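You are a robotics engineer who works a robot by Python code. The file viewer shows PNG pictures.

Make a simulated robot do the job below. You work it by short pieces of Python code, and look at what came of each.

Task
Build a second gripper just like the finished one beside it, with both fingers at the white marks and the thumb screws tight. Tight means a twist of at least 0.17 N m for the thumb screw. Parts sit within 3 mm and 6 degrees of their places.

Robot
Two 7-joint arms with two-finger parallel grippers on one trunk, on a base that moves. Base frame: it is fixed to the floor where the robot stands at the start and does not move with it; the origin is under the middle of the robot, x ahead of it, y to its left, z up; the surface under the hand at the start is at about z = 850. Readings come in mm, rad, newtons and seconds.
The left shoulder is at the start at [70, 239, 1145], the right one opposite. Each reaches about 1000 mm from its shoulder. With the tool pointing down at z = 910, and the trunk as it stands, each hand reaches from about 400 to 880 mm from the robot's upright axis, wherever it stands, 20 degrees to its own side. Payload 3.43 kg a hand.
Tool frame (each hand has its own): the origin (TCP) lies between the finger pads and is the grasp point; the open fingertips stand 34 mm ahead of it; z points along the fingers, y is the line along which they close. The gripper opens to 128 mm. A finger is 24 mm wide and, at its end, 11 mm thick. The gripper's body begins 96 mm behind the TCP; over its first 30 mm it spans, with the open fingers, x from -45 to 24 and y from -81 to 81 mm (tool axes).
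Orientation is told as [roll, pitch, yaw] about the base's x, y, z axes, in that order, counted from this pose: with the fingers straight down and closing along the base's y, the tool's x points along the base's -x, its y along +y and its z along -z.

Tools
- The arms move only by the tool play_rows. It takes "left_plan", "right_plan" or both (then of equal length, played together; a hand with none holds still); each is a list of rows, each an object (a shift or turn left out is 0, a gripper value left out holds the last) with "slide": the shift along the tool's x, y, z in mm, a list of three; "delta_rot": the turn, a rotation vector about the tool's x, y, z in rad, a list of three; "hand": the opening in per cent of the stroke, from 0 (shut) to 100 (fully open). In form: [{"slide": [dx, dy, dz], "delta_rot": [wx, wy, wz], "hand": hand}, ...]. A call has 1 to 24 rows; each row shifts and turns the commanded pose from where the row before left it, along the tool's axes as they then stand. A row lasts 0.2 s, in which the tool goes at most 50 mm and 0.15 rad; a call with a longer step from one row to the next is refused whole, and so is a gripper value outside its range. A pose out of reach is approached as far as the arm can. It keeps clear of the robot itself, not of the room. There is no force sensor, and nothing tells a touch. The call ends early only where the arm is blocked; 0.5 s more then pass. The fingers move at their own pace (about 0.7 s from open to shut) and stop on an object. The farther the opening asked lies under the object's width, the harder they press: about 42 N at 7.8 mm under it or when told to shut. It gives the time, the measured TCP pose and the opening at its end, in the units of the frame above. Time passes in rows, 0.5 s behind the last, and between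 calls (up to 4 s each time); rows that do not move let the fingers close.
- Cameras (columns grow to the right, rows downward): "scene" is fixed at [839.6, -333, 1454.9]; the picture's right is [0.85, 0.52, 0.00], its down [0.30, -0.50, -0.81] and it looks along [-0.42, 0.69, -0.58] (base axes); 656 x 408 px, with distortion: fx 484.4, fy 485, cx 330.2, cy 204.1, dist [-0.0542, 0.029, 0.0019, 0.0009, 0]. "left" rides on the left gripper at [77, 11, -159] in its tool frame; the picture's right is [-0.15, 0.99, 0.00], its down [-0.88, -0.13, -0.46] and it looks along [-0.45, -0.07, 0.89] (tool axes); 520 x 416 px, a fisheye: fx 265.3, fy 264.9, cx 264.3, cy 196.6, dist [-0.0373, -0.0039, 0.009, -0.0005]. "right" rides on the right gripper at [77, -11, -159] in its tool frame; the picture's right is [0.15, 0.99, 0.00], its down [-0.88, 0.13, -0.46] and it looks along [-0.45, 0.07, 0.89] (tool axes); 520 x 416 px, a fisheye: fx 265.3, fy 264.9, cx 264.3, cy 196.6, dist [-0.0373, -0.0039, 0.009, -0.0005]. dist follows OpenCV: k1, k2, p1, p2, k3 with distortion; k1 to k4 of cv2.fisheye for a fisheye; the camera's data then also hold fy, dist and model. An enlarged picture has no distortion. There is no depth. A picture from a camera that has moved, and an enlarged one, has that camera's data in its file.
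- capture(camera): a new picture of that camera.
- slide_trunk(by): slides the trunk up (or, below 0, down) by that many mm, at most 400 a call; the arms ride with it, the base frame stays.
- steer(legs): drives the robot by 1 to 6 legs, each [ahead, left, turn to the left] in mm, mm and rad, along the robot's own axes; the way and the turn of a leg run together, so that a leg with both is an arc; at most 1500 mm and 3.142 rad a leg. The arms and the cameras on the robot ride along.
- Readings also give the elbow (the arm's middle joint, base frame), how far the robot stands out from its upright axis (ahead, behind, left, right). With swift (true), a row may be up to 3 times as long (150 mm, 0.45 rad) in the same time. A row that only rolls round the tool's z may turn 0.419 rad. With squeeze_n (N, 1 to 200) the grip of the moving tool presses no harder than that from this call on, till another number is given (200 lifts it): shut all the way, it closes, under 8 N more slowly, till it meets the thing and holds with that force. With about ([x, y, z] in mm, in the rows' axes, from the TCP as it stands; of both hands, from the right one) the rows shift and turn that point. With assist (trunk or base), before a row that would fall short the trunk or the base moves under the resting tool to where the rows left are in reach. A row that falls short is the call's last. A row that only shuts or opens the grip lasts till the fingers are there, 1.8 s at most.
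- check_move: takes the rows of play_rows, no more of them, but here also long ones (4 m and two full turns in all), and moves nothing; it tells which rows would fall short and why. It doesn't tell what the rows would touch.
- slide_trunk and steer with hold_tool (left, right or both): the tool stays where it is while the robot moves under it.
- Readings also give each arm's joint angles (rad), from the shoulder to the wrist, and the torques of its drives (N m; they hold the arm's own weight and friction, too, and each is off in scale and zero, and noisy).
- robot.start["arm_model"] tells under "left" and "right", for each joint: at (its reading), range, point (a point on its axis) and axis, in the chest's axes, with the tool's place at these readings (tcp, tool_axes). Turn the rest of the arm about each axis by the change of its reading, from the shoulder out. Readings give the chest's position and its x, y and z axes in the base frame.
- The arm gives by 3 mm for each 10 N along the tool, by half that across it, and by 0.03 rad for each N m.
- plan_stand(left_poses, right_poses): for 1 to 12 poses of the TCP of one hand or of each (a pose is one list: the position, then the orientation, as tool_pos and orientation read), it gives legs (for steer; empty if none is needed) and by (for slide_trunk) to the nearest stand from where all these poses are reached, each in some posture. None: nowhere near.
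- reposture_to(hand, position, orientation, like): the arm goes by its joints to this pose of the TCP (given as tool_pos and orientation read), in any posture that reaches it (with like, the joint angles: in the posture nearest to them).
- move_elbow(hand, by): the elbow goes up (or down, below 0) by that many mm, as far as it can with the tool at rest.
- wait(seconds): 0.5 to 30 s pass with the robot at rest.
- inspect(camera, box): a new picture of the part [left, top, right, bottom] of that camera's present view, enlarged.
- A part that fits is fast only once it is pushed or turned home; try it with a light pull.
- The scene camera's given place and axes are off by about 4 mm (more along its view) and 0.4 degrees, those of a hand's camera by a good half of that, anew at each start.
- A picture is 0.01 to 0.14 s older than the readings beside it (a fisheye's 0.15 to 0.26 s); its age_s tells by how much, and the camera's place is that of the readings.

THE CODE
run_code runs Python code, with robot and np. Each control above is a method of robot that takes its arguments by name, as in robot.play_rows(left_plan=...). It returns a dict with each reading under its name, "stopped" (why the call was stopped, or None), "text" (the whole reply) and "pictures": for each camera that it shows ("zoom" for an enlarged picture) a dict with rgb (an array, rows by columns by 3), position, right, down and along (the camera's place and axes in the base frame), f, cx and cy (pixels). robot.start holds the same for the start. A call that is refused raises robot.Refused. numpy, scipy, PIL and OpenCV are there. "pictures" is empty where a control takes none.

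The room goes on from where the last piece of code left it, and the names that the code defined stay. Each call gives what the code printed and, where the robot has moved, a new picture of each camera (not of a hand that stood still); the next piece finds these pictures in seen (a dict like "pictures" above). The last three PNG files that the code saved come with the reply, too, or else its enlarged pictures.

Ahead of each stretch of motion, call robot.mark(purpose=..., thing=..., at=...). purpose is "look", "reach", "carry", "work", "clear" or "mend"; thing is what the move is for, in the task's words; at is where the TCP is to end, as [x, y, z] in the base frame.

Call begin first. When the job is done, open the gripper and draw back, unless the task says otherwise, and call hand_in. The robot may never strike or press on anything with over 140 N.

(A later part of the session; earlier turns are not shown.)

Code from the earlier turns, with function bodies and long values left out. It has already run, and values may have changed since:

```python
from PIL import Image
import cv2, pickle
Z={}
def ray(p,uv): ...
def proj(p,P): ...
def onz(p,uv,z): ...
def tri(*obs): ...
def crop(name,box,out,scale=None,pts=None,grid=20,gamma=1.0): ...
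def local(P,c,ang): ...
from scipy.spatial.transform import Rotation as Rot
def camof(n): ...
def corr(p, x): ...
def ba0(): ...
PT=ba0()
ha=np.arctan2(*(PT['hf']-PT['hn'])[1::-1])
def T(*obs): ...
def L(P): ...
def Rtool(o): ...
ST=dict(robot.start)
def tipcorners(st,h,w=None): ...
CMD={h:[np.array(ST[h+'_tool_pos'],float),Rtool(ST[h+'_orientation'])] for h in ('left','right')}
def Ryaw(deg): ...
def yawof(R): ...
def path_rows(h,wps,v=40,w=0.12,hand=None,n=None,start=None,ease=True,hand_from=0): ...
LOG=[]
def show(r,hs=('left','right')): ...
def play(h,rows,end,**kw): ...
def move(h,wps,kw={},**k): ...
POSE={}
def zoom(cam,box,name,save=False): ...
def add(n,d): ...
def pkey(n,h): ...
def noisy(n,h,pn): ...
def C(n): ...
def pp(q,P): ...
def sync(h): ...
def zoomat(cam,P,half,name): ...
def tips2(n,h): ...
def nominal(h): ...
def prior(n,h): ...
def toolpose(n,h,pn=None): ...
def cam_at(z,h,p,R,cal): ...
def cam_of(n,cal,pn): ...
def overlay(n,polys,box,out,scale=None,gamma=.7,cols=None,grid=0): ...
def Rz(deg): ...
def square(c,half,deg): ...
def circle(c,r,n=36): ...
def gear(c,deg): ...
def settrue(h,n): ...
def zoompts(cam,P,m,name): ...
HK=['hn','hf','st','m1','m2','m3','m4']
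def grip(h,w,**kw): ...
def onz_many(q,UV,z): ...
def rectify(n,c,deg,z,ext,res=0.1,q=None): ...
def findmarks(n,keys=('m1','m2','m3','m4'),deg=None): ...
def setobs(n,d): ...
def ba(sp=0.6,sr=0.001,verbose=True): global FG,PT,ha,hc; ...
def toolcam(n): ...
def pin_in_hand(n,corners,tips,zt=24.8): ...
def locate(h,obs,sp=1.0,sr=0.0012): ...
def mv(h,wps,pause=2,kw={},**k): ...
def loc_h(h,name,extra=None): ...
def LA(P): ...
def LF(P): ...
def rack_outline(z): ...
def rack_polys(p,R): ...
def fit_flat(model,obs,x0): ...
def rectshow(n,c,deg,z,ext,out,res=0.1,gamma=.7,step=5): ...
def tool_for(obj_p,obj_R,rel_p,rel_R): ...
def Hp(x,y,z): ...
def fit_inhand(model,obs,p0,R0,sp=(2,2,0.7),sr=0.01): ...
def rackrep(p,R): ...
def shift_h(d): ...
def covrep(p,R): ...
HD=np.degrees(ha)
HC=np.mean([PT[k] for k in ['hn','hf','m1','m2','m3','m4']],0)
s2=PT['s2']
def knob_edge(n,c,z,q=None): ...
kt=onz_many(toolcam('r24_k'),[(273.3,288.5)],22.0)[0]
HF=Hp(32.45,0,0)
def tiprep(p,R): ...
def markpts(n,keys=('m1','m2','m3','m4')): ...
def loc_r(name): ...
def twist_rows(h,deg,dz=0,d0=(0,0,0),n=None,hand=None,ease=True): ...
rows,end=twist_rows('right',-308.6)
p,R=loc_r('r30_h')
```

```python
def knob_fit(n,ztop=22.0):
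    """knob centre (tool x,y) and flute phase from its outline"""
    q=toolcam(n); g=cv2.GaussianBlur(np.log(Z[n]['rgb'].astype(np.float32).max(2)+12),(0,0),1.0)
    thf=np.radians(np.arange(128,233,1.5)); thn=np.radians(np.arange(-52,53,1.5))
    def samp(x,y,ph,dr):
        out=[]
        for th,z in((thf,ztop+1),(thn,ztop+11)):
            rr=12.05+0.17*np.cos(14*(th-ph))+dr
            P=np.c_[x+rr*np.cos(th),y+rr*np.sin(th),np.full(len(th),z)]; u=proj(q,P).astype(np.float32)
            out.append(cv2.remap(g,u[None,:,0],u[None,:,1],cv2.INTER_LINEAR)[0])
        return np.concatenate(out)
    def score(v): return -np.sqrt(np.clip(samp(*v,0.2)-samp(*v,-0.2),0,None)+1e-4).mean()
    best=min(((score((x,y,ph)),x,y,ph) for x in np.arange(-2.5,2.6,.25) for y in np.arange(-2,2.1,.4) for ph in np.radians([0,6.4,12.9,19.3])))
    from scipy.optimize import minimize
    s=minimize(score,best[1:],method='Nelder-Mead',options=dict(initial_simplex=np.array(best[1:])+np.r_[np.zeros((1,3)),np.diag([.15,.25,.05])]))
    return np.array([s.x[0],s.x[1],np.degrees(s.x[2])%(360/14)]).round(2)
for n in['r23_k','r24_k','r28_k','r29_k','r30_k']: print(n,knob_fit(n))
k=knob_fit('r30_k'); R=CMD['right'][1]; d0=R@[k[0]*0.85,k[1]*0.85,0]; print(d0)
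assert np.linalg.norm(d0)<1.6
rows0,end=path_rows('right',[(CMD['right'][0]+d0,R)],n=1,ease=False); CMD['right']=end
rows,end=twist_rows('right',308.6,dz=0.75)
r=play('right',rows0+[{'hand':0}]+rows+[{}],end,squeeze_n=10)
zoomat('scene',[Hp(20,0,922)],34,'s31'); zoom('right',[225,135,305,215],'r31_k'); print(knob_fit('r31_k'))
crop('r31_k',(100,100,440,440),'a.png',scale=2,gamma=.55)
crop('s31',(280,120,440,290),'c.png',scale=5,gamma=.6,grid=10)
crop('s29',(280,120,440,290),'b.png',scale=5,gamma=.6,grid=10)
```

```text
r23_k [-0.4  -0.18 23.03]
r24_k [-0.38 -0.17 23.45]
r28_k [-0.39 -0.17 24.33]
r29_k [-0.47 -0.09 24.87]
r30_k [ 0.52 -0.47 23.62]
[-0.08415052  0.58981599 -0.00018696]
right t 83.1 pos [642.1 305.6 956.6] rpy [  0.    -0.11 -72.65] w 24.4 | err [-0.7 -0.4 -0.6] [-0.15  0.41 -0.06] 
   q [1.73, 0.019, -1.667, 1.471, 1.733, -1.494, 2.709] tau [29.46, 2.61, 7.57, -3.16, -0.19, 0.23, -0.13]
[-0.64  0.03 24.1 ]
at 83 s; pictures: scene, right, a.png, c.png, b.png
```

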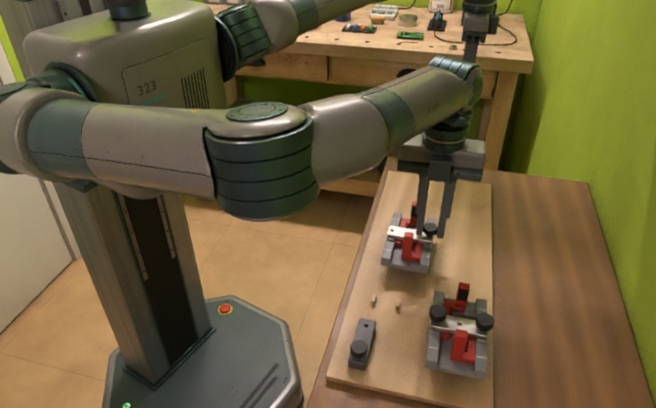

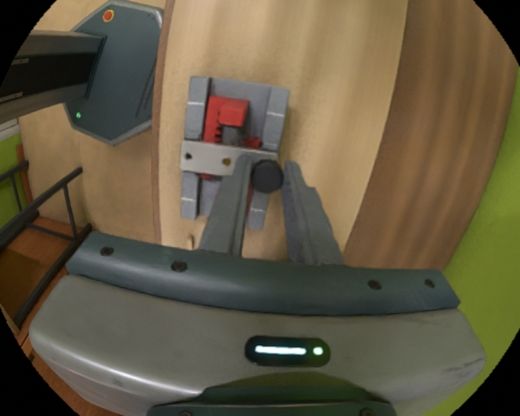

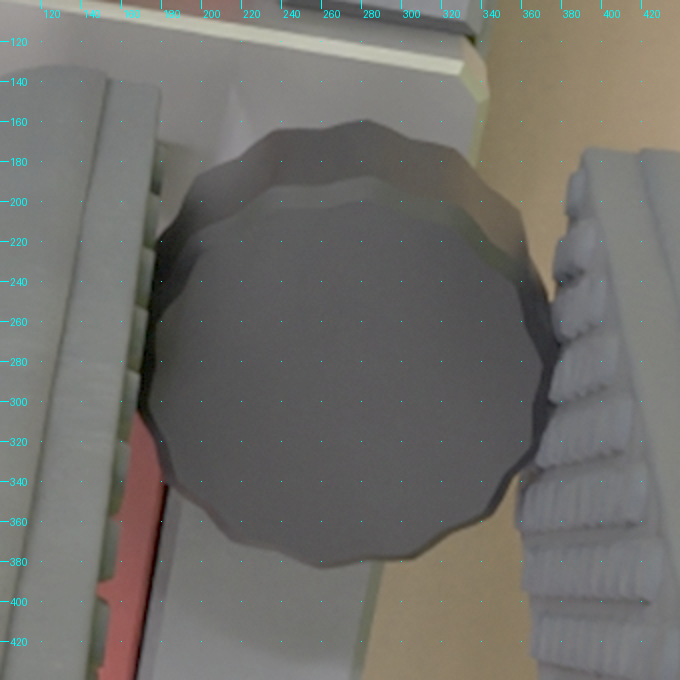

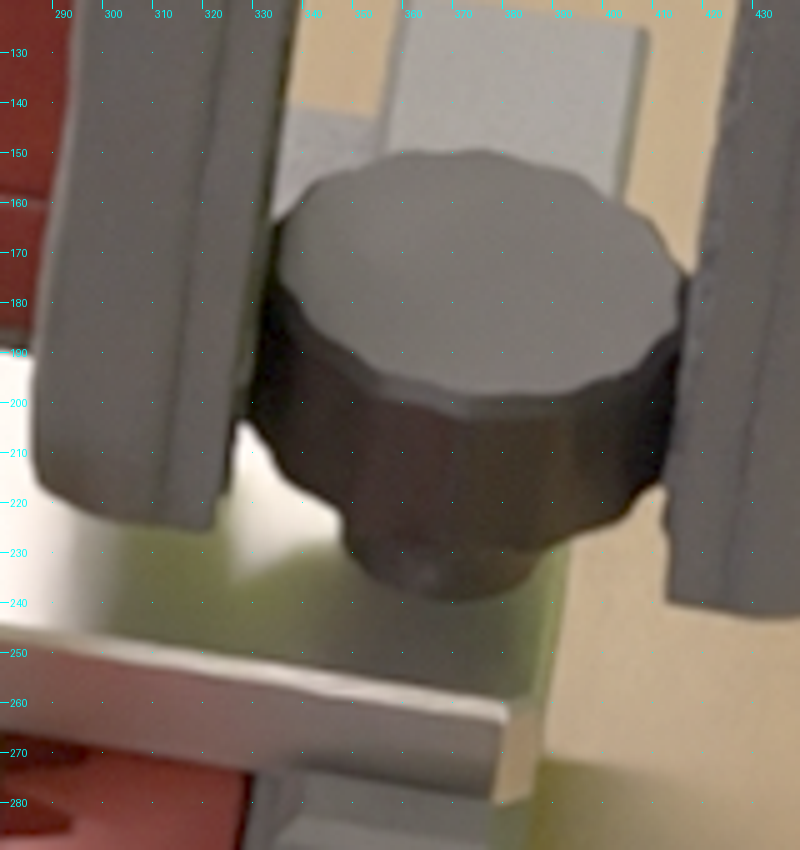

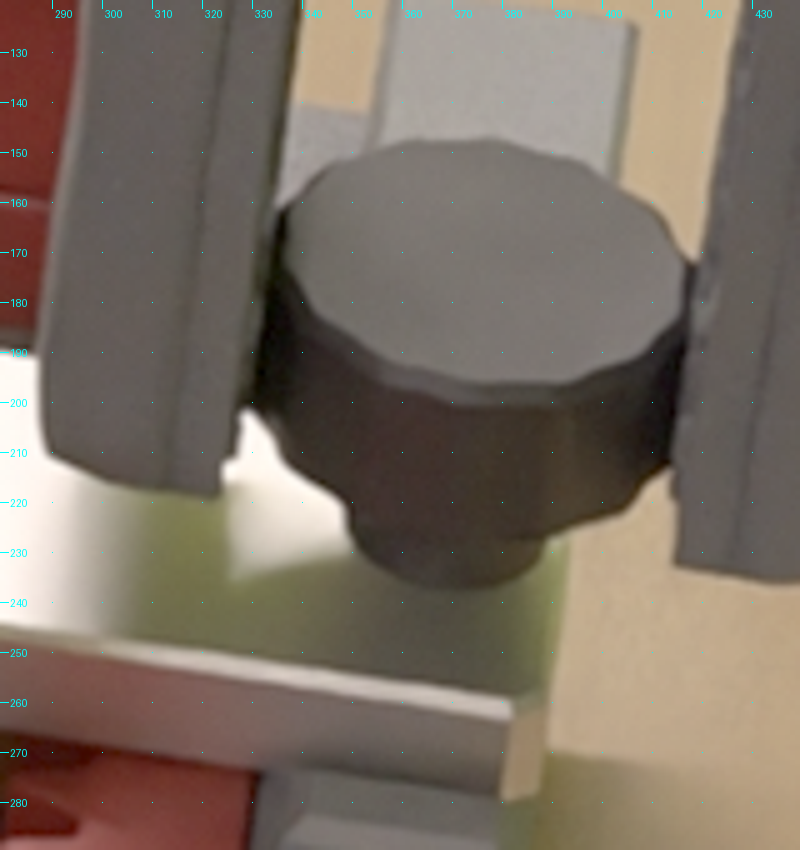

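```python
CNT=[31]
def back(deg=308.6,dz=0.):
    rows,end=twist_rows('right',-deg,dz=dz)
    r=play('right',[{'hand':31.5/1.28}]+rows+[{}],end)
    CNT[0]+=1; n='r%d_k'%CNT[0]; zoom('right',[225,135,305,215],n); k=knob_fit(n); print('knob',k); return k
def stroke(k,deg=308.6,dz=0.85,sq=10,n=None,at=None):
    R=CMD['right'][1]; d0=R@[(k[0]+0.25)*0.85,k[1]*0.85,0]; assert np.linalg.norm(d0)<2.0,d0
    rows0=[]
    if np.linalg.norm(d0)>0.3: rows0,end=path_rows('right',[(CMD['right'][0]+d0,R)],n=1,ease=False); CMD['right']=end
    rows,end=twist_rows('right',deg,dz=dz,n=n)
    r=play('right',rows0+[{'hand':0}]+rows+[{}],end,squeeze_n=sq)
    CNT[0]+=1; n='r%d_k'%CNT[0]; zoom('right',[225,135,305,215],n); print('knob',knob_fit(n)); zoomat('scene',[Hp(20,0,922) if at is None else at],34,'s%d'%CNT[0])
    return CNT[0]
k=back(); i=stroke(k)
crop('r%d_k'%i,(100,100,440,440),'a.png',scale=2,gamma=.55)
crop('s%d'%i,(280,120,440,290),'c.png',scale=5,gamma=.6,grid=10)
```

```text
right t 87.7 pos [642.1 305.7 956.6] rpy [   0.     -0.11 -123.93] w 32.0 | err [-0.7 -0.3 -0.6] [-0.14  0.51  0.06] 
   q [1.625, 0.021, -1.522, 1.47, 1.614, -1.625, -2.667] tau [27.94, 1.46, 6.56, -1.24, -0.19, 0.32, 0.01]
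knob [-0.81  0.52 23.52]
right t 91.8 pos [643.7 305.7 956.1] rpy [ -0.17  -0.4  -72.88] w 24.0 | err [ 0.8  0.4 -0.3] [-0.48  0.49 -0.29] 
   q [1.707, 0.016, -1.66, 1.468, 1.712, -1.504, 2.716] tau [26.29, -1.81, 7.51, -1.35, 0.53, 1.08, 0.0]
knob [-0.13  0.11 24.4 ]
at 92 s; pictures: scene, a.png, c.png
```

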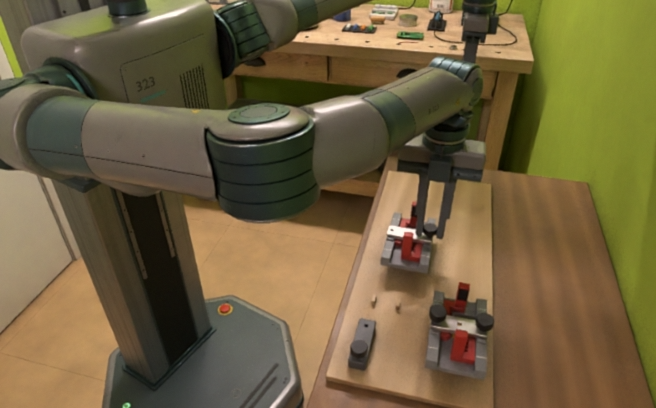

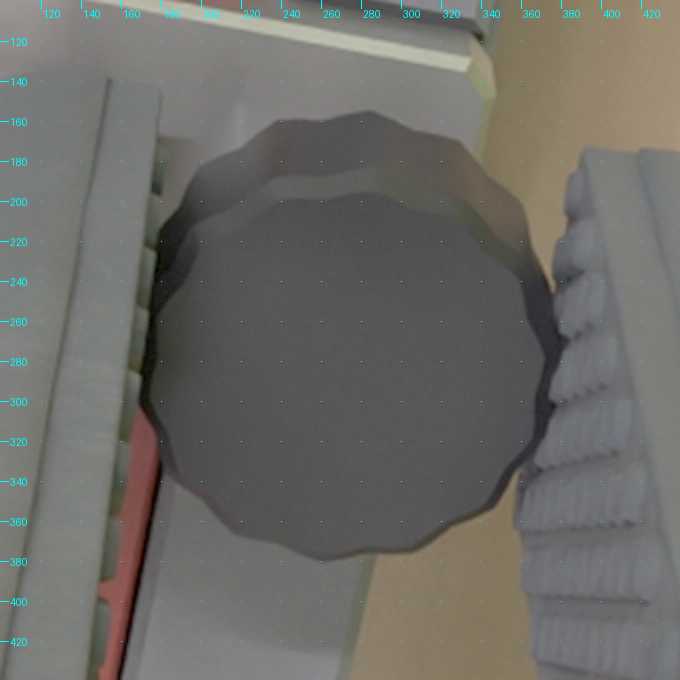

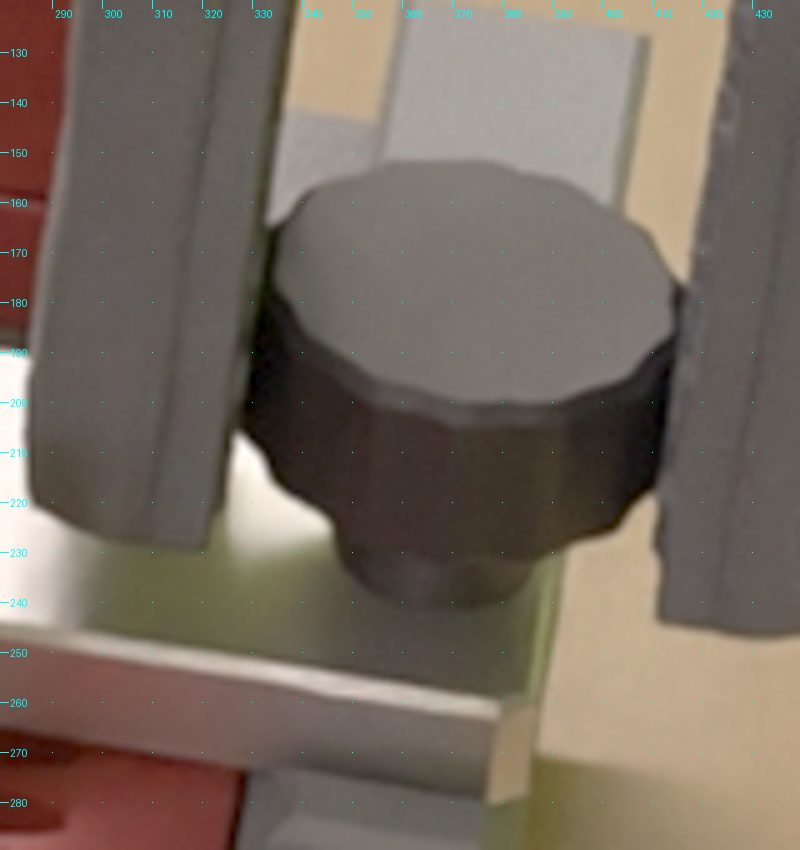

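```python
k=back(); i=stroke(k*0.6,dz=0.55)
crop('r%d_k'%i,(100,100,440,440),'a.png',scale=2,gamma=.55)
crop('s%d'%i,(280,120,440,290),'c.png',scale=5,gamma=.6,grid=10)
```

```text
right t 95.8 pos [643.7 306.2 955.7] rpy [   0.17   -0.06 -123.87] w 32.0 | err [ 0.8  0.9 -0.7] [-0.19  0.33  0.11] 
   q [1.614, 0.021, -1.522, 1.473, 1.604, -1.625, -2.665] tau [27.99, -0.25, 7.19, -2.04, 0.1, 0.04, -0.06]
knob [-0.58 -0.08 23.08]
right t 100.2 pos [643.4 306.2 955. ] rpy [ -0.06  -0.4  -72.48] w 24.0 | err [ 0.5  0.9 -0.9] [-0.45  0.38  0.11] 
   q [1.707, 0.019, -1.649, 1.475, 1.707, -1.51, 2.714] tau [29.08, 2.14, 8.46, -1.81, 0.4, 0.03, -0.13]
knob [-0.94  0.26 24.71]
at 100 s; pictures: scene, a.png, c.png
```

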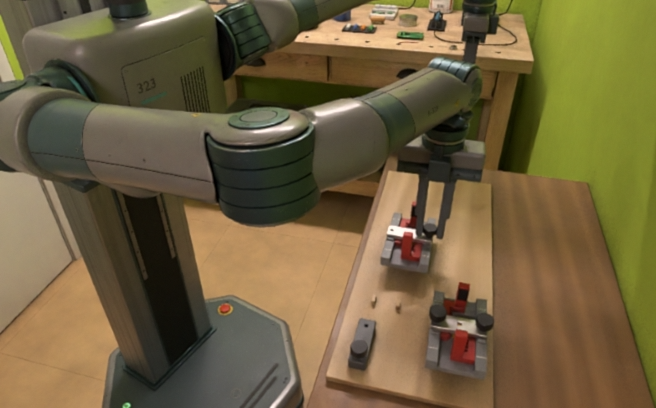

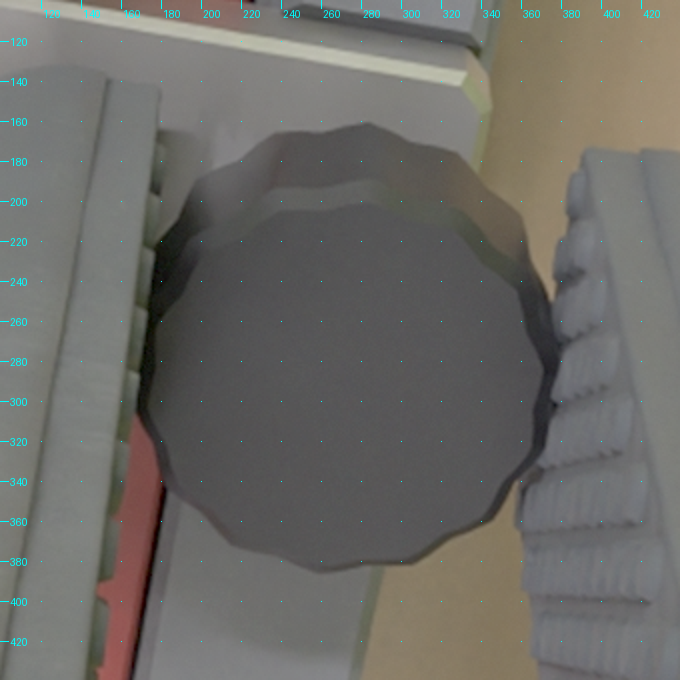

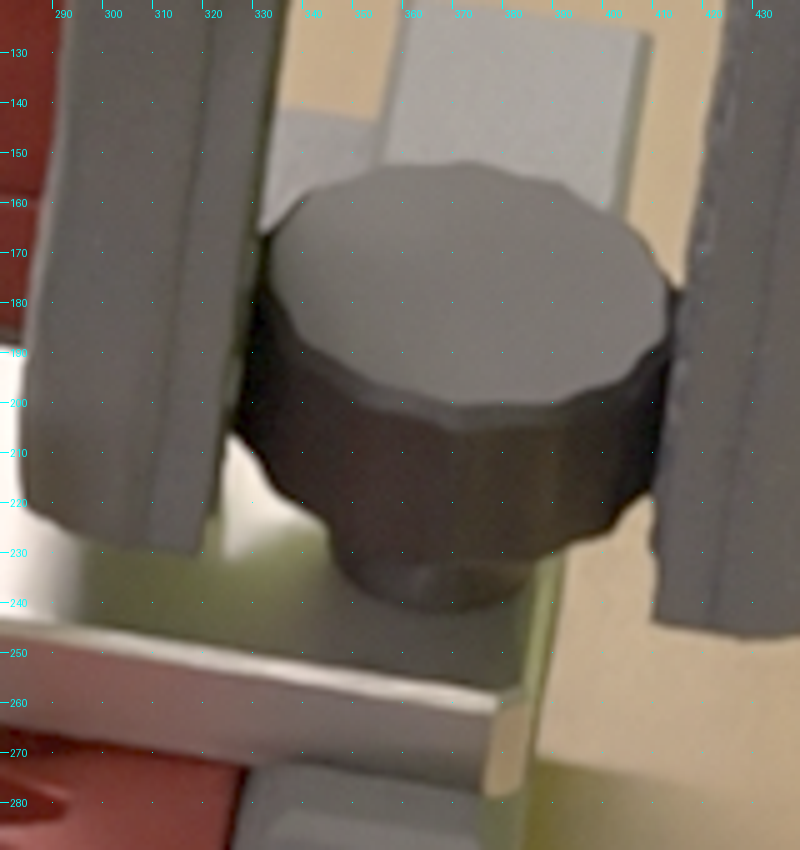

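```python
k=back(); i=stroke(k*0.5,dz=0.45)
crop('r%d_k'%i,(100,100,440,440),'a.png',scale=2,gamma=.55)
crop('s%d'%i,(280,120,440,290),'c.png',scale=5,gamma=.6,grid=10)
```

```text
right t 104.3 pos [642.5 304.5 955.5] rpy [   0.06   -0.06 -123.82] w 31.0 | err [-0.4 -0.8 -0.4] [-0.13  0.43  0.17] 
   q [1.618, 0.023, -1.518, 1.477, 1.611, -1.627, -2.665] tau [27.92, -0.01, 6.97, -2.17, 0.15, 0.06, -0.07]
knob [ 0.35  0.52 22.65]
right t 108.7 pos [642.8 304.2 955.7] rpy [  0.06  -0.11 -72.54] w 24.0 | err [-0.5 -1.3  0.3] [-0.14  0.36  0.05] 
   q [1.691, 0.023, -1.639, 1.477, 1.693, -1.515, 2.714] tau [27.57, 1.62, 7.83, -1.58, 0.48, -0.23, 0.05]
knob [-0.7  -0.   14.45]
at 109 s; pictures: scene, a.png, c.png
```

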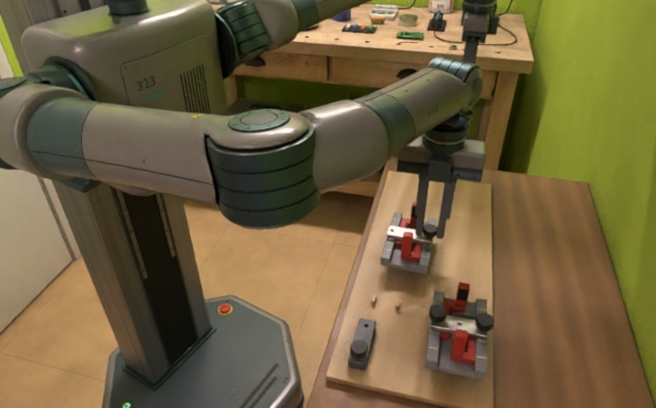

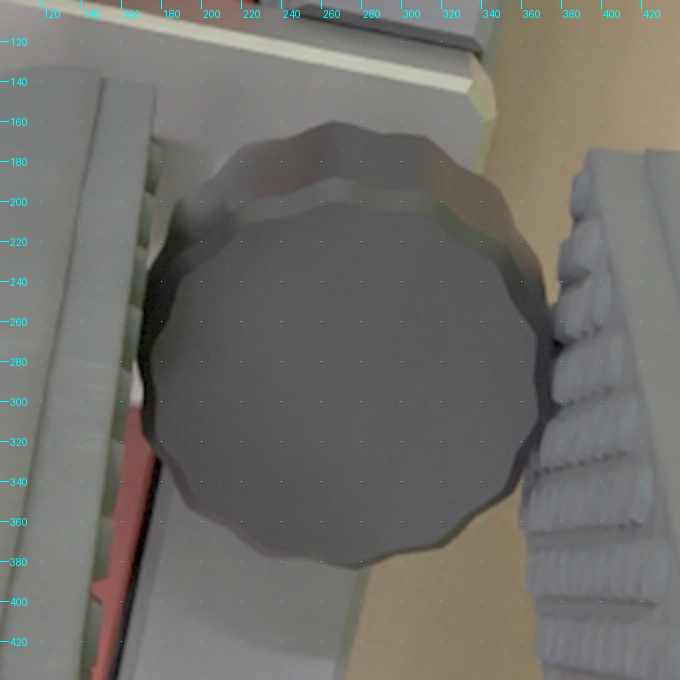

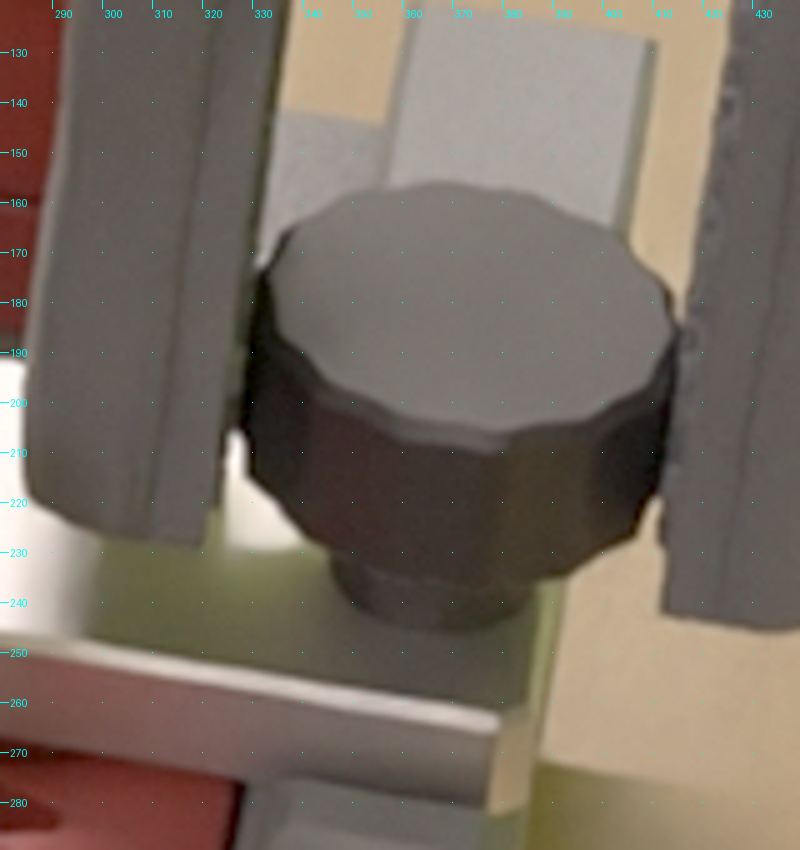

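```python
def housing_pose(n,keys=('m1','m2','m3','m4')):
    """housing's shift and turn from the marks, with the hand's pose as read"""
    d=markpts(n,keys); A=np.array([PT[k][:2] for k in d]); B=np.array([onz(C(n),uv,PT[k][2])[:2] for k,uv in d.items()])
    a=A-A.mean(0); b=B-B.mean(0); th=np.arctan2((a[:,0]*b[:,1]-a[:,1]*b[:,0]).sum(),(a*b).sum()); R2=Rz(np.degrees(th))[:2,:2]
    c=B.mean(0)+R2@(HC[:2]-A.mean(0)); sc=np.sqrt((b**2).sum()/(a**2).sum())
    print(list(d),'centre',c.round(2),'turn',np.degrees(th).round(2),'scale',sc.round(4)); return c,HD+np.degrees(th)
zoompts('right',[PT[k] for k in HK],12,'r38_h')
c,hd=housing_pose('r38_h')
rectshow('r38_h',c,hd,914.4,(-45,20,-25,25),'a.png',res=0.06)
print([round(l['right_joint torques'][6],2) for l in LOG])
```

```text
code72:5: RuntimeWarning: Mean of empty slice.
  a=A-A.mean(0); b=B-B.mean(0); th=np.arctan2((a[:,0]*b[:,1]-a[:,1]*b[:,0]).sum(),(a*b).sum()); R2=Rz(np.degrees(th))[:2,:2]
numpy/_core/_methods.py:144: RuntimeWarning: invalid value encountered in scalar divide
  ret = ret.dtype.type(ret / rcount)
Traceback (most recent call last):
  File "code72", line 9, in <module>
    c,hd=housing_pose('r38_h')
         ~~~~~~~~~~~~^^^^^^^^^
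  File "code72", line 5, in housing_pose
    a=A-A.mean(0); b=B-B.mean(0); th=np.arctan2((a[:,0]*b[:,1]-a[:,1]*b[:,0]).sum(),(a*b).sum()); R2=Rz(np.degrees(th))[:2,:2]
                                                 ~^^^^^
IndexError: too many indices for array: array is 1-dimensional, but 2 were indexed
at 109 s; pictures: 251_zoom.png
```

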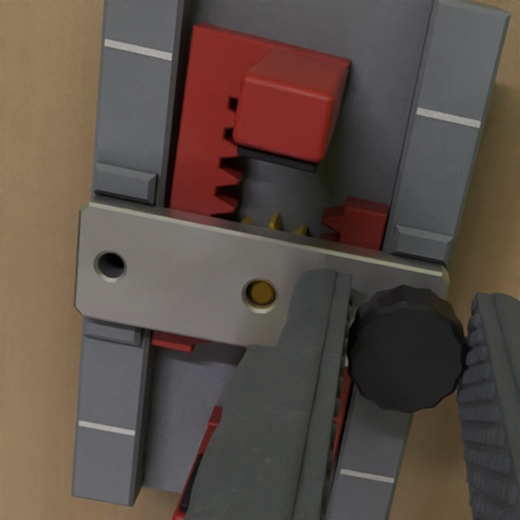

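```python
def markpts(n,keys=('m1','m2','m3','m4')):
    out={}
    for k in keys:
        im,X,Y=rectify(n,PT[k],HD,PT[k][2],(-13,13,-6,6)); g=im.astype(float).min(2)
        g2=g-cv2.medianBlur(g.astype(np.uint8),41); mx=np.percentile(g2,99.3)
        if mx<18: continue
        nl,lab,st,_=cv2.connectedComponentsWithStats((g2>mx*.5).astype(np.uint8))
        for i in 1+np.argsort(-st[1:,4])[:3]:
            m=lab==i; P=np.c_[X[m],Y[m]]
            if len(P)<400: continue
            c=P.mean(0); w,V=np.linalg.eigh(np.cov(P.T)); ht,wd=np.sqrt(12*w); e=V[:,1]*np.sign(V[0,1])
            if not(1.1<ht<1.9 and 5<wd<14.6 and abs(e[1])<.15): continue
            if wd<12.9:
                a,b=c+e*(6.8-wd/2),c-e*(6.8-wd/2); c=a if abs(a[0])<abs(b[0]) else b
            out[k]=tuple(proj(C(n),PT[k]+Rz(HD)@[c[0],c[1],0])[0]); break
    return out
c,hd=housing_pose('r38_h')
rectshow('r38_h',c,hd,914.4,(-45,20,-25,25),'a.png',res=0.06)
print([round(l['right_joint torques'][6],2) for l in LOG])
```

```text
['m1', 'm2', 'm3', 'm4'] centre [611.87 296.19] turn -2.83 scale 1.0016
[-0.08, -0.06, -0.07, -0.05, -0.11, -0.04, 0.01, -0.03, -0.08, -0.06, -0.03, -0.05, -0.06, -0.08, -0.02, -0.04, -0.1, -0.03, -0.15, -0.07, 0.04, 0.13, 0.06, -0.1, -0.05, -0.07, -0.05, -0.04, 0.0, -0.04, 0.0, -0.03, 0.01, 0.0, -0.04, -0.05, 0.05, -0.12, -0.13, 0.01, 0.0, -0.06, -0.13, -0.07, 0.05]
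at 109 s; pictures: a.png
```

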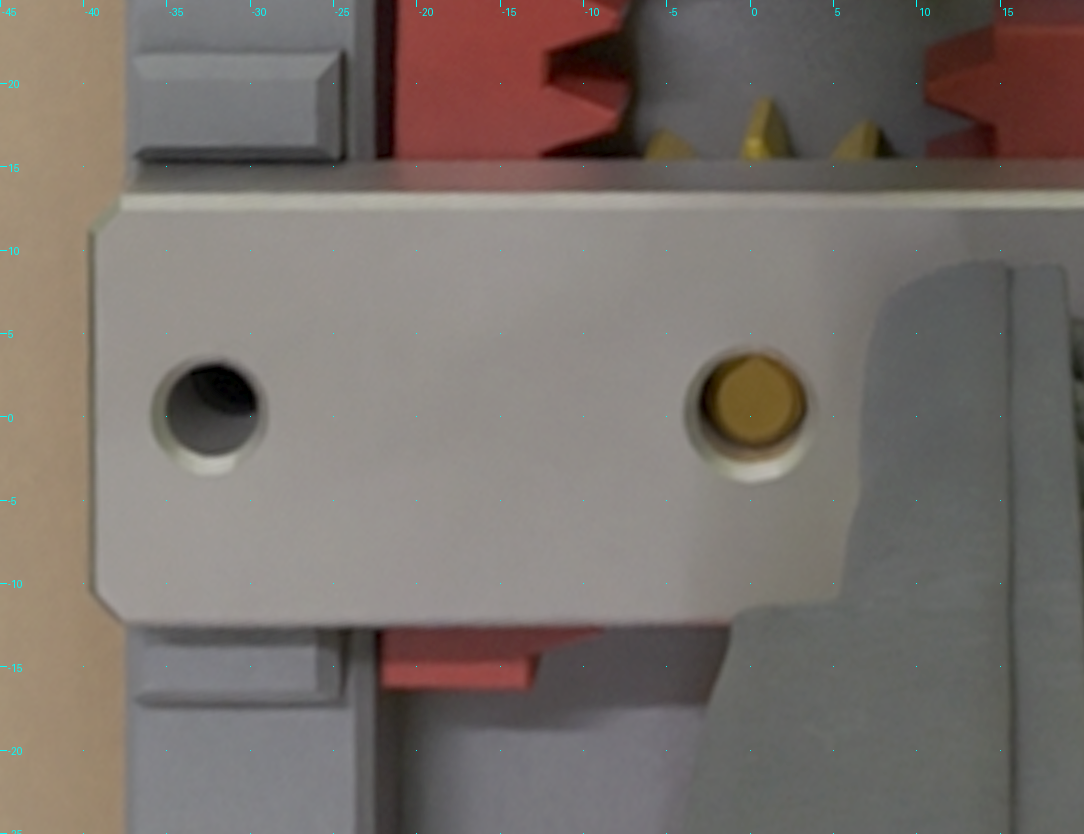

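```python
rows,end=twist_rows('right',11,n=2,ease=False)
r=play('right',[{'hand':0}]+rows,end,squeeze_n=22)
zoom('right',[225,135,305,215],'r39_k'); print('knob',knob_fit('r39_k'))
zoompts('right',[PT[k] for k in HK],12,'r39_h'); c,hd=housing_pose('r39_h')
crop('r39_k',(100,100,440,440),'a.png',scale=2,gamma=.55)
```

```text
right t 110.3 pos [643.1 304.2 955.6] rpy [ -0.11  -0.17 -83.54] w 23.7 | err [-0.2 -1.3  0.2] [-0.23  0.54  0.05] 
   q [1.693, 0.019, -1.642, 1.471, 1.698, -1.517, 2.902] tau [30.34, 0.88, 8.44, -2.83, -0.35, 0.36, 0.09]
knob [-0.68 -0.09 12.79]
['m1', 'm2', 'm3', 'm4'] centre [611.79 295.51] turn -1.48 scale 0.9992
at 110 s; pictures: scene, right, a.png
```

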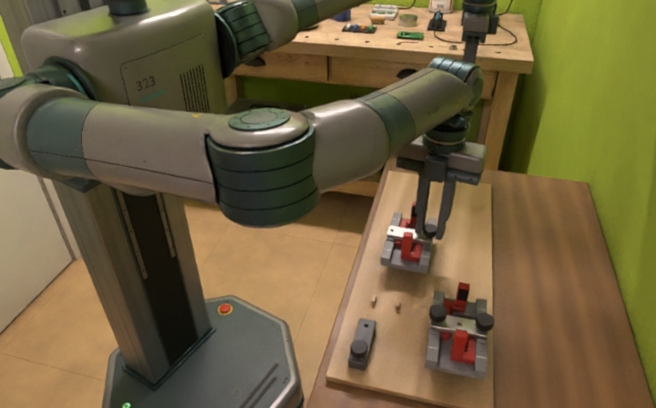

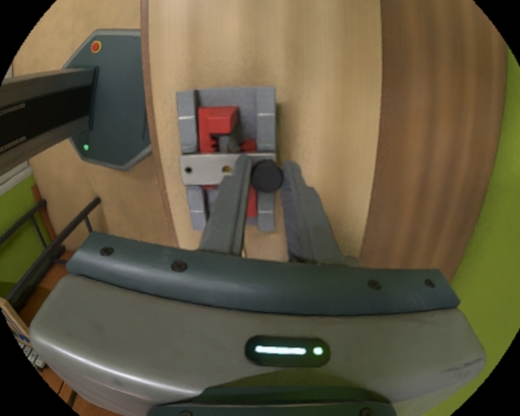

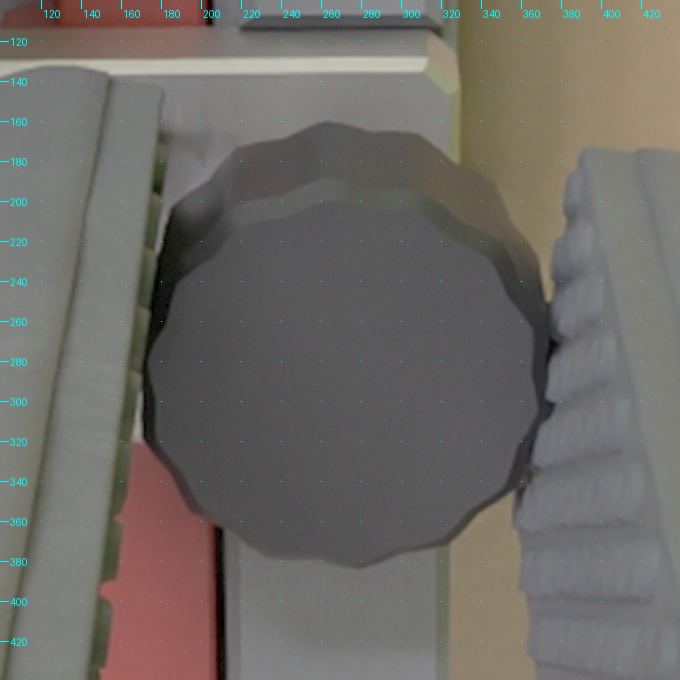

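```python
k=back(deg=120)
i=stroke(k*0.5,deg=30,dz=0.05,sq=22,n=3)
zoompts('right',[PT[k] for k in HK],12,'r41_h'); c,hd=housing_pose('r41_h')
```

```text
right t 113.4 pos [643.  304.5 955.6] rpy [-0.11  0.11 36.1 ] w 31.9 | err [-0.3 -1.   0.2] [-0.2   0.47 -0.32] 
   q [1.637, 0.021, -1.578, 1.473, 1.635, -1.571, 0.824] tau [28.21, 1.52, 7.0, -1.08, -0.11, 0.19, 0.01]
knob [ 1.36 -1.5   3.46]
right t 115.3 pos [642.5 305.5 955.7] rpy [ 0.   -0.11  6.7 ] w 23.8 | err [-0.5  1.   0.3] [-0.03  0.33  0.29] 
   q [1.635, 0.026, -1.574, 1.48, 1.63, -1.573, 1.339] tau [27.42, -0.26, 6.65, -1.31, 0.9, -0.05, 0.15]
knob [-0.01 -0.17  3.18]
['m1', 'm2', 'm3', 'm4'] centre [611.34 296.87] turn -2.24 scale 0.9982
at 115 s; pictures: scene, right, 260_zoom.png, 262_zoom.png, 264_zoom.png
```

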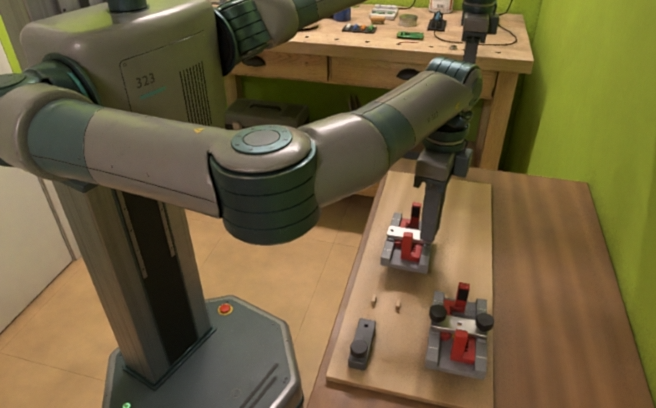

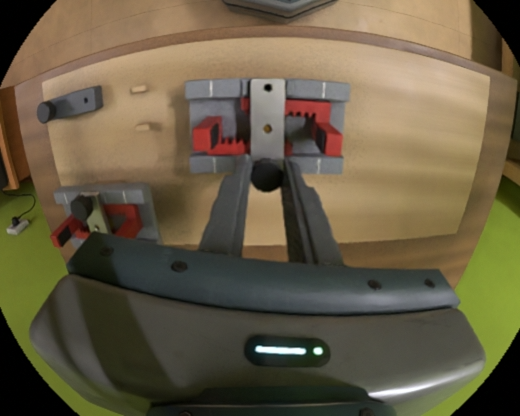

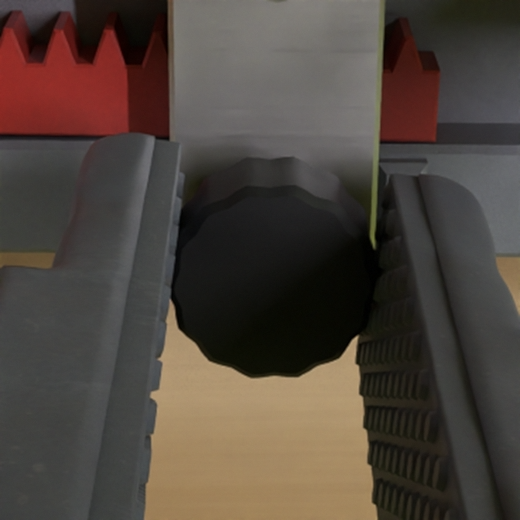

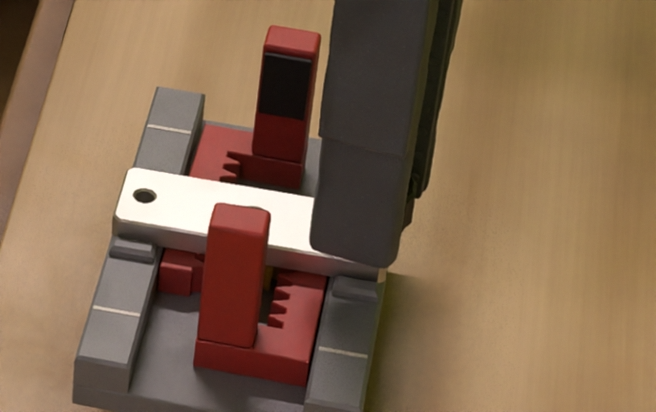

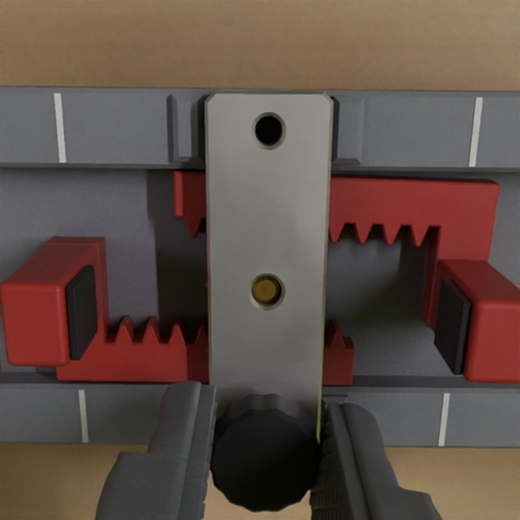

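```python
def more(deg,sq,n=2,regrip=False):
    rows,end=twist_rows('right',deg,n=n,ease=False)
    r=play('right',([{'hand':0}] if regrip else [])+rows,end,squeeze_n=sq)
    CNT[0]+=1; nm='r%d_k'%CNT[0]; zoom('right',[225,135,305,215],nm); print('knob',knob_fit(nm))
CNT[0]=42
more(16,22)
```

```text
right t 116.3 pos [642.8 304.9 955. ] rpy [-0.06 -0.17 -9.34] w 23.9 | err [-0.2  0.4 -0.4] [-0.13  0.28  0.25] 
   q [1.639, 0.024, -1.587, 1.48, 1.635, -1.564, 1.62] tau [26.25, 0.94, 6.56, -2.03, -0.06, 0.16, 0.26]
knob [-1.   -0.09 23.99]
at 116 s; pictures: scene, right, 267_zoom.png
```

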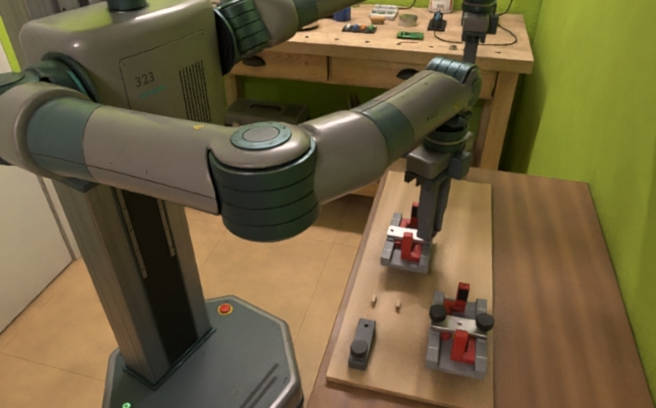

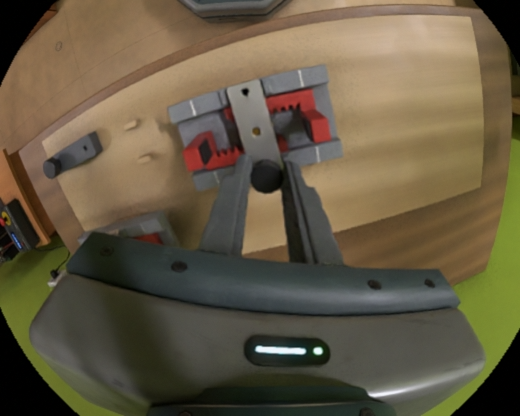

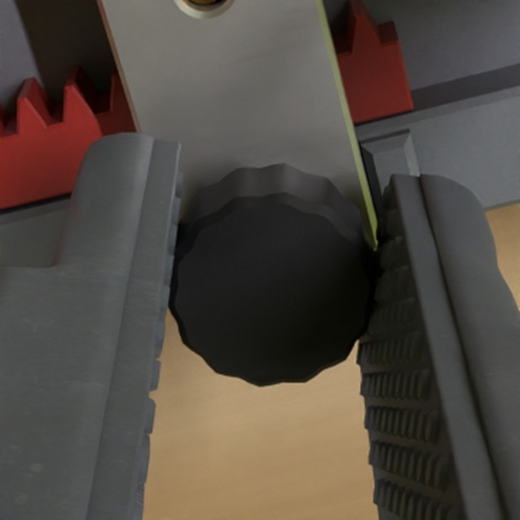

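```python
more(14,29,regrip=True)
r=robot.wait(seconds=0.5); show(r,('right',))
```

```text
right t 117.5 pos [644.  305.3 957.4] rpy [ -0.17   0.17 -23.26] w 23.5 | err [1.  0.8 2. ] [-0.14  0.67  0.33] 
   q [1.648, 0.026, -1.597, 1.478, 1.648, -1.553, 1.859] tau [27.7, 3.26, 6.74, -1.72, 0.13, -0.74, 0.15]
knob [-0.79 -0.11 10.87]
right t 118.0 pos [644.  305.3 957.4] rpy [ -0.17   0.17 -23.32] w 23.5 | err [1.  0.8 2. ] [-0.14  0.67  0.27] 
   q [1.648, 0.026, -1.597, 1.478, 1.648, -1.552, 1.861] tau [27.57, 3.45, 6.44, -1.72, 0.05, -0.93, 0.02]
at 118 s; pictures: scene, right, 270_zoom.png
```

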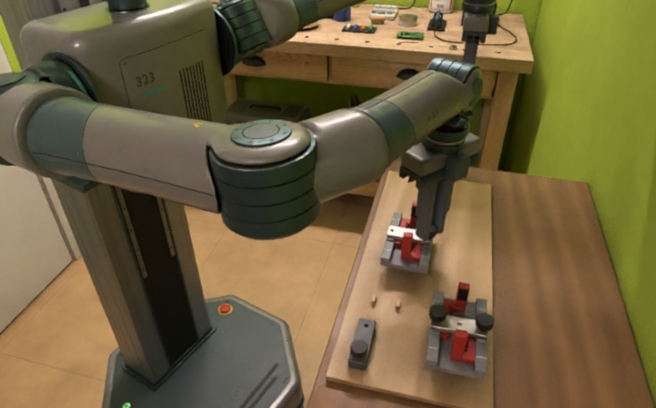

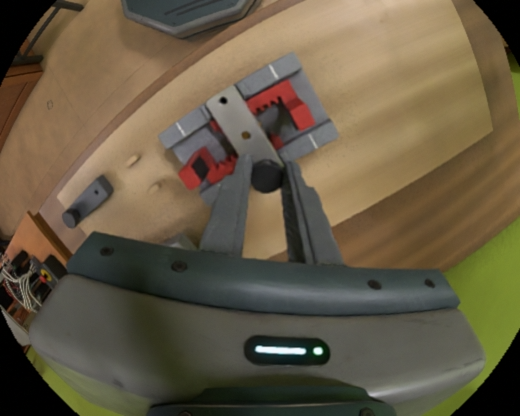

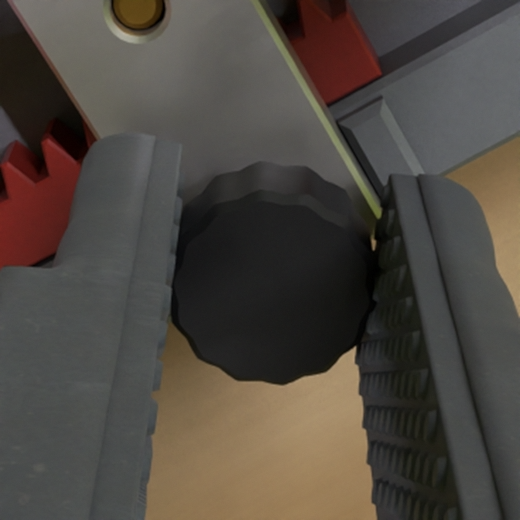

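```python
zoom('right',[225,135,305,215],'r45_k')
def cover_dir(n,zc=41.2):
    q=toolcam(n); xs=np.arange(-8,34,.1); ys=np.arange(-24,24,.1); X,Y=np.meshgrid(xs,ys)
    u=proj(q,np.c_[X.ravel(),Y.ravel(),np.full(X.size,zc)]).astype(np.float32).reshape(X.shape+(2,))
    g=cv2.GaussianBlur(cv2.remap(np.log(Z[n]['rgb'].astype(np.float32).mean(2)+10),u[...,0],u[...,1],cv2.INTER_LINEAR,borderMode=cv2.BORDER_REPLICATE),(0,0),2)
    gy,gx=np.gradient(g); m=(X>16)&(u[...,0]>5)&(u[...,0]<515)&(u[...,1]>5)
    mag=np.hypot(gx,gy)[m]; an=np.degrees(np.arctan2(gy,gx))[m]%90
    hh=np.histogram(an,bins=360,range=(0,90),weights=mag**2)[0]; hh=np.convolve(np.r_[hh[-10:],hh,hh[:10]],np.hanning(13),'same')[10:-10]
    return (np.argmax(hh)+.5)/4
for n in ['r35_k','r37_k','r39_k','r40_k','r41_k','r43_k','r44_k','r45_k']:
    k=knob_fit(n); cd=cover_dir(n); y=np.degrees(POSE[n]['right_orientation'][2])
    cdu=cd+90*np.round(((y-14)-cd)/90)
    print(n,'yaw',round(y,1),'knob',k,'cover in tool',cdu,'yaw-cover',round(y-cdu,1),'knob vs cover',round((k[2]-cdu)%(360/14),1))
```

```text
r35_k yaw -72.5 knob [-0.94  0.26 24.71] cover in tool -88.125 yaw-cover 15.6 knob vs cover 10.0
r37_k yaw -72.5 knob [-0.7  -0.   14.45] cover in tool -86.375 yaw-cover 13.8 knob vs cover 23.7
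r39_k yaw 6.7 knob [-0.01 -0.17  3.18] cover in tool -7.625 yaw-cover 14.3 knob vs cover 10.8
Traceback (most recent call last):
  File "code78", line 12, in <module>
    k=knob_fit(n); cd=cover_dir(n); y=np.degrees(POSE[n]['right_orientation'][2])
  File "code68", line 4, in knob_fit
    q=toolcam(n); g=cv2.GaussianBlur(np.log(Z[n]['rgb'].astype(np.float32).max(2)+12),(0,0),1.0)
  File "code25", line 3, in toolcam
    return cam_at(Z[n],camof(n),np.zeros(3),np.eye(3),CAL)
                  ~^^^
KeyError: 'r40_k'
at 118 s; pictures: 273_zoom.png
```

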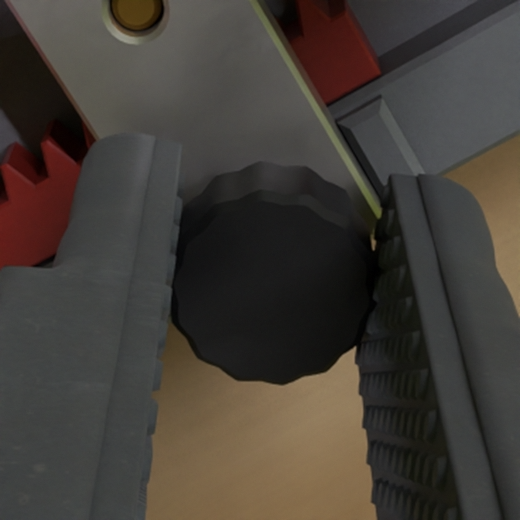

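```python
for n in ['r37_k','r38_k','r39_k','r43_k','r44_k','r45_k']:
    k=knob_fit(n); cd=cover_dir(n); y=np.degrees(POSE[n]['right_orientation'][2])
    cdu=cd+90*np.round(((y-14)-cd)/90)
    print(n,'yaw',round(y,1),'knob',k,'cover in tool',cdu,'yaw-cover',round(y-cdu,1),'knob vs cover',round((k[2]-cdu)%(360/14),1))
zoomat('scene',[Hp(20,0,922)],34,'s45')
a=Z['s37']['rgb'].astype(np.float32).mean(2); b=Z['s45']['rgb'].astype(np.float32).mean(2)
Image.fromarray(np.dstack([a,b,b]).astype(np.uint8)[:,50:500]).resize((900,824),Image.BICUBIC).save('a.png')
```

```text
r37_k yaw -72.5 knob [-0.7  -0.   14.45] cover in tool -86.375 yaw-cover 13.8 knob vs cover 23.7
r38_k yaw 36.1 knob [ 1.36 -1.5   3.46] cover in tool 21.375 yaw-cover 14.7 knob vs cover 7.8
r39_k yaw 6.7 knob [-0.01 -0.17  3.18] cover in tool -7.625 yaw-cover 14.3 knob vs cover 10.8
r43_k yaw -9.3 knob [-1.   -0.09 23.99] cover in tool -24.125 yaw-cover 14.8 knob vs cover 22.4
r44_k yaw -23.3 knob [-0.79 -0.11 10.87] cover in tool -39.875 yaw-cover 16.6 knob vs cover 25.0
r45_k yaw -23.3 knob [-0.79 -0.12 10.86] cover in tool -40.125 yaw-cover 16.8 knob vs cover 25.3
at 118 s; pictures: a.png
```

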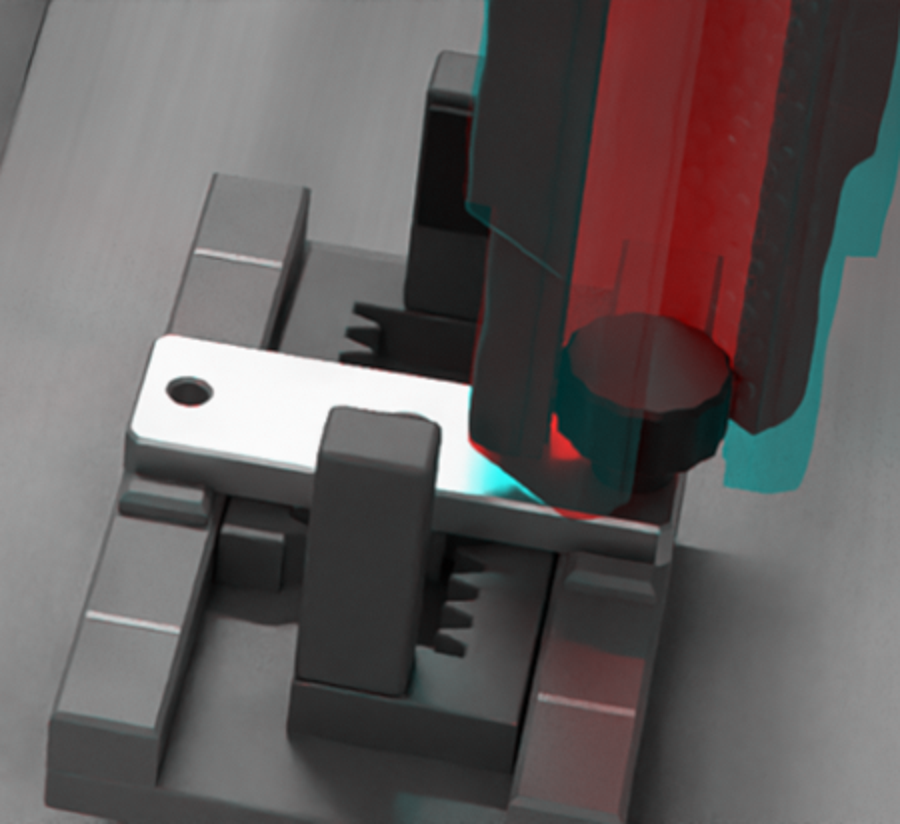

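```python
robot.mark(purpose='clear',thing='first thumb screw',at=[643,305,1000])
r=play('right',[{'hand':34/1.28}],CMD['right'])
sync('right'); p=CMD['right'][0]
robot.mark(purpose='reach',thing='second thumb screw',at=[s2[0],s2[1],919.5])
rows,end=path_rows('right',[(p+[0,-2,42],-15),((644,180,1008),48),((s2[0],s2[1]+4,975),100),((s2[0],s2[1],919.8),106.7)],v=38,w=0.15,hand=38,hand_from=5,n=20)
chk=robot.check_move(right_plan=rows)['text']; print(len(rows),chk); assert 'every row' in chk
r=play('right',rows+[{},{}],end)
zoom('right',[225,135,305,215],'r46_k'); k=knob_fit('r46_k'); print(k, toolpose('r46_k','right')[0])
crop('r46_k',(40,100,500,440),'a.png',scale=2,gamma=.55)
zoomat('scene',[Hp(0,0,915)],42,'s46'); crop('s46',(120,0,520,412),'b.png',scale=2,gamma=.7,grid=0)
```

```text
right t 118.8 pos [642.1 304.2 956.1] rpy [ -0.23   0.17 -23.95] w 34.2 | err [-0.9 -0.3  0.7] [-0.18  0.7  -0.36] 
   q [1.648, 0.026, -1.597, 1.477, 1.649, -1.553, 1.869] tau [27.25, 0.28, 6.73, -1.8, -0.05, -0.05, -0.07]
23 every row is in reach
Traceback (most recent call last):
  File "code80", line 8, in <module>
    r=play('right',rows+[{},{}],end)
  File "code11", line 42, in play
    assert len(rows)<=24,len(rows)
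           ^^^^^^^^^^^^^
AssertionError: 25
at 119 s; pictures: scene, right
```

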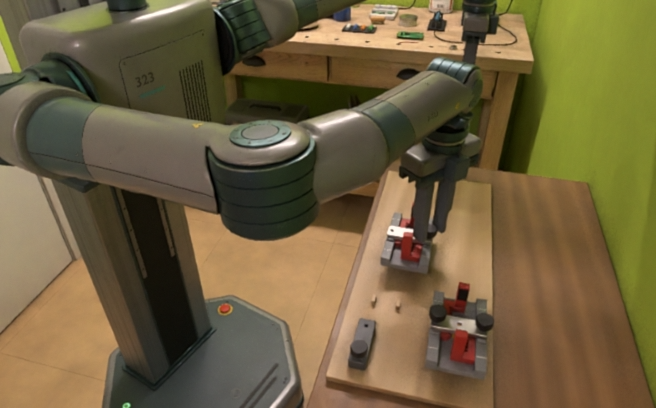

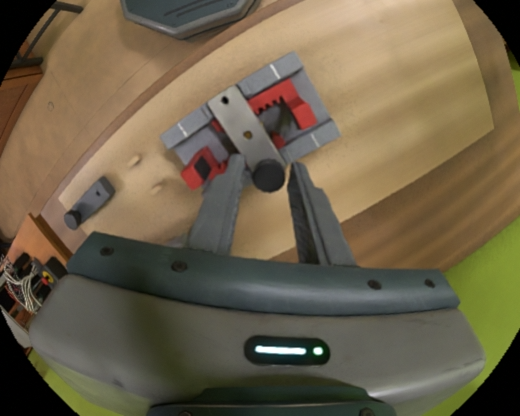

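```python
r=play('right',rows+[{}],end)
zoom('right',[225,135,305,215],'r46_k'); k=knob_fit('r46_k'); print(k, toolpose('r46_k','right')[0])
crop('r46_k',(40,100,500,440),'a.png',scale=2,gamma=.55)
zoomat('scene',[s2],34,'s46'); crop('s46',(180,60,480,340),'b.png',scale=2,gamma=.6,grid=0)
```

```text
right t 123.9 pos [646.6  48.5 916.8] rpy [ -0.4   -0.06 106.86] w 38.5 | err [ 2.8 -1.  -3. ] [ 0.17 -0.37  0.16] 
   q [1.511, 0.599, -1.515, 1.873, 1.522, -1.6, -0.592] tau [27.29, -0.56, 6.95, -0.7, -0.03, 0.06, -0.01]
[-1.32  1.65  0.46] [646.31307166  49.05214398 917.22717639]
at 124 s; pictures: scene, right, a.png, b.png
```

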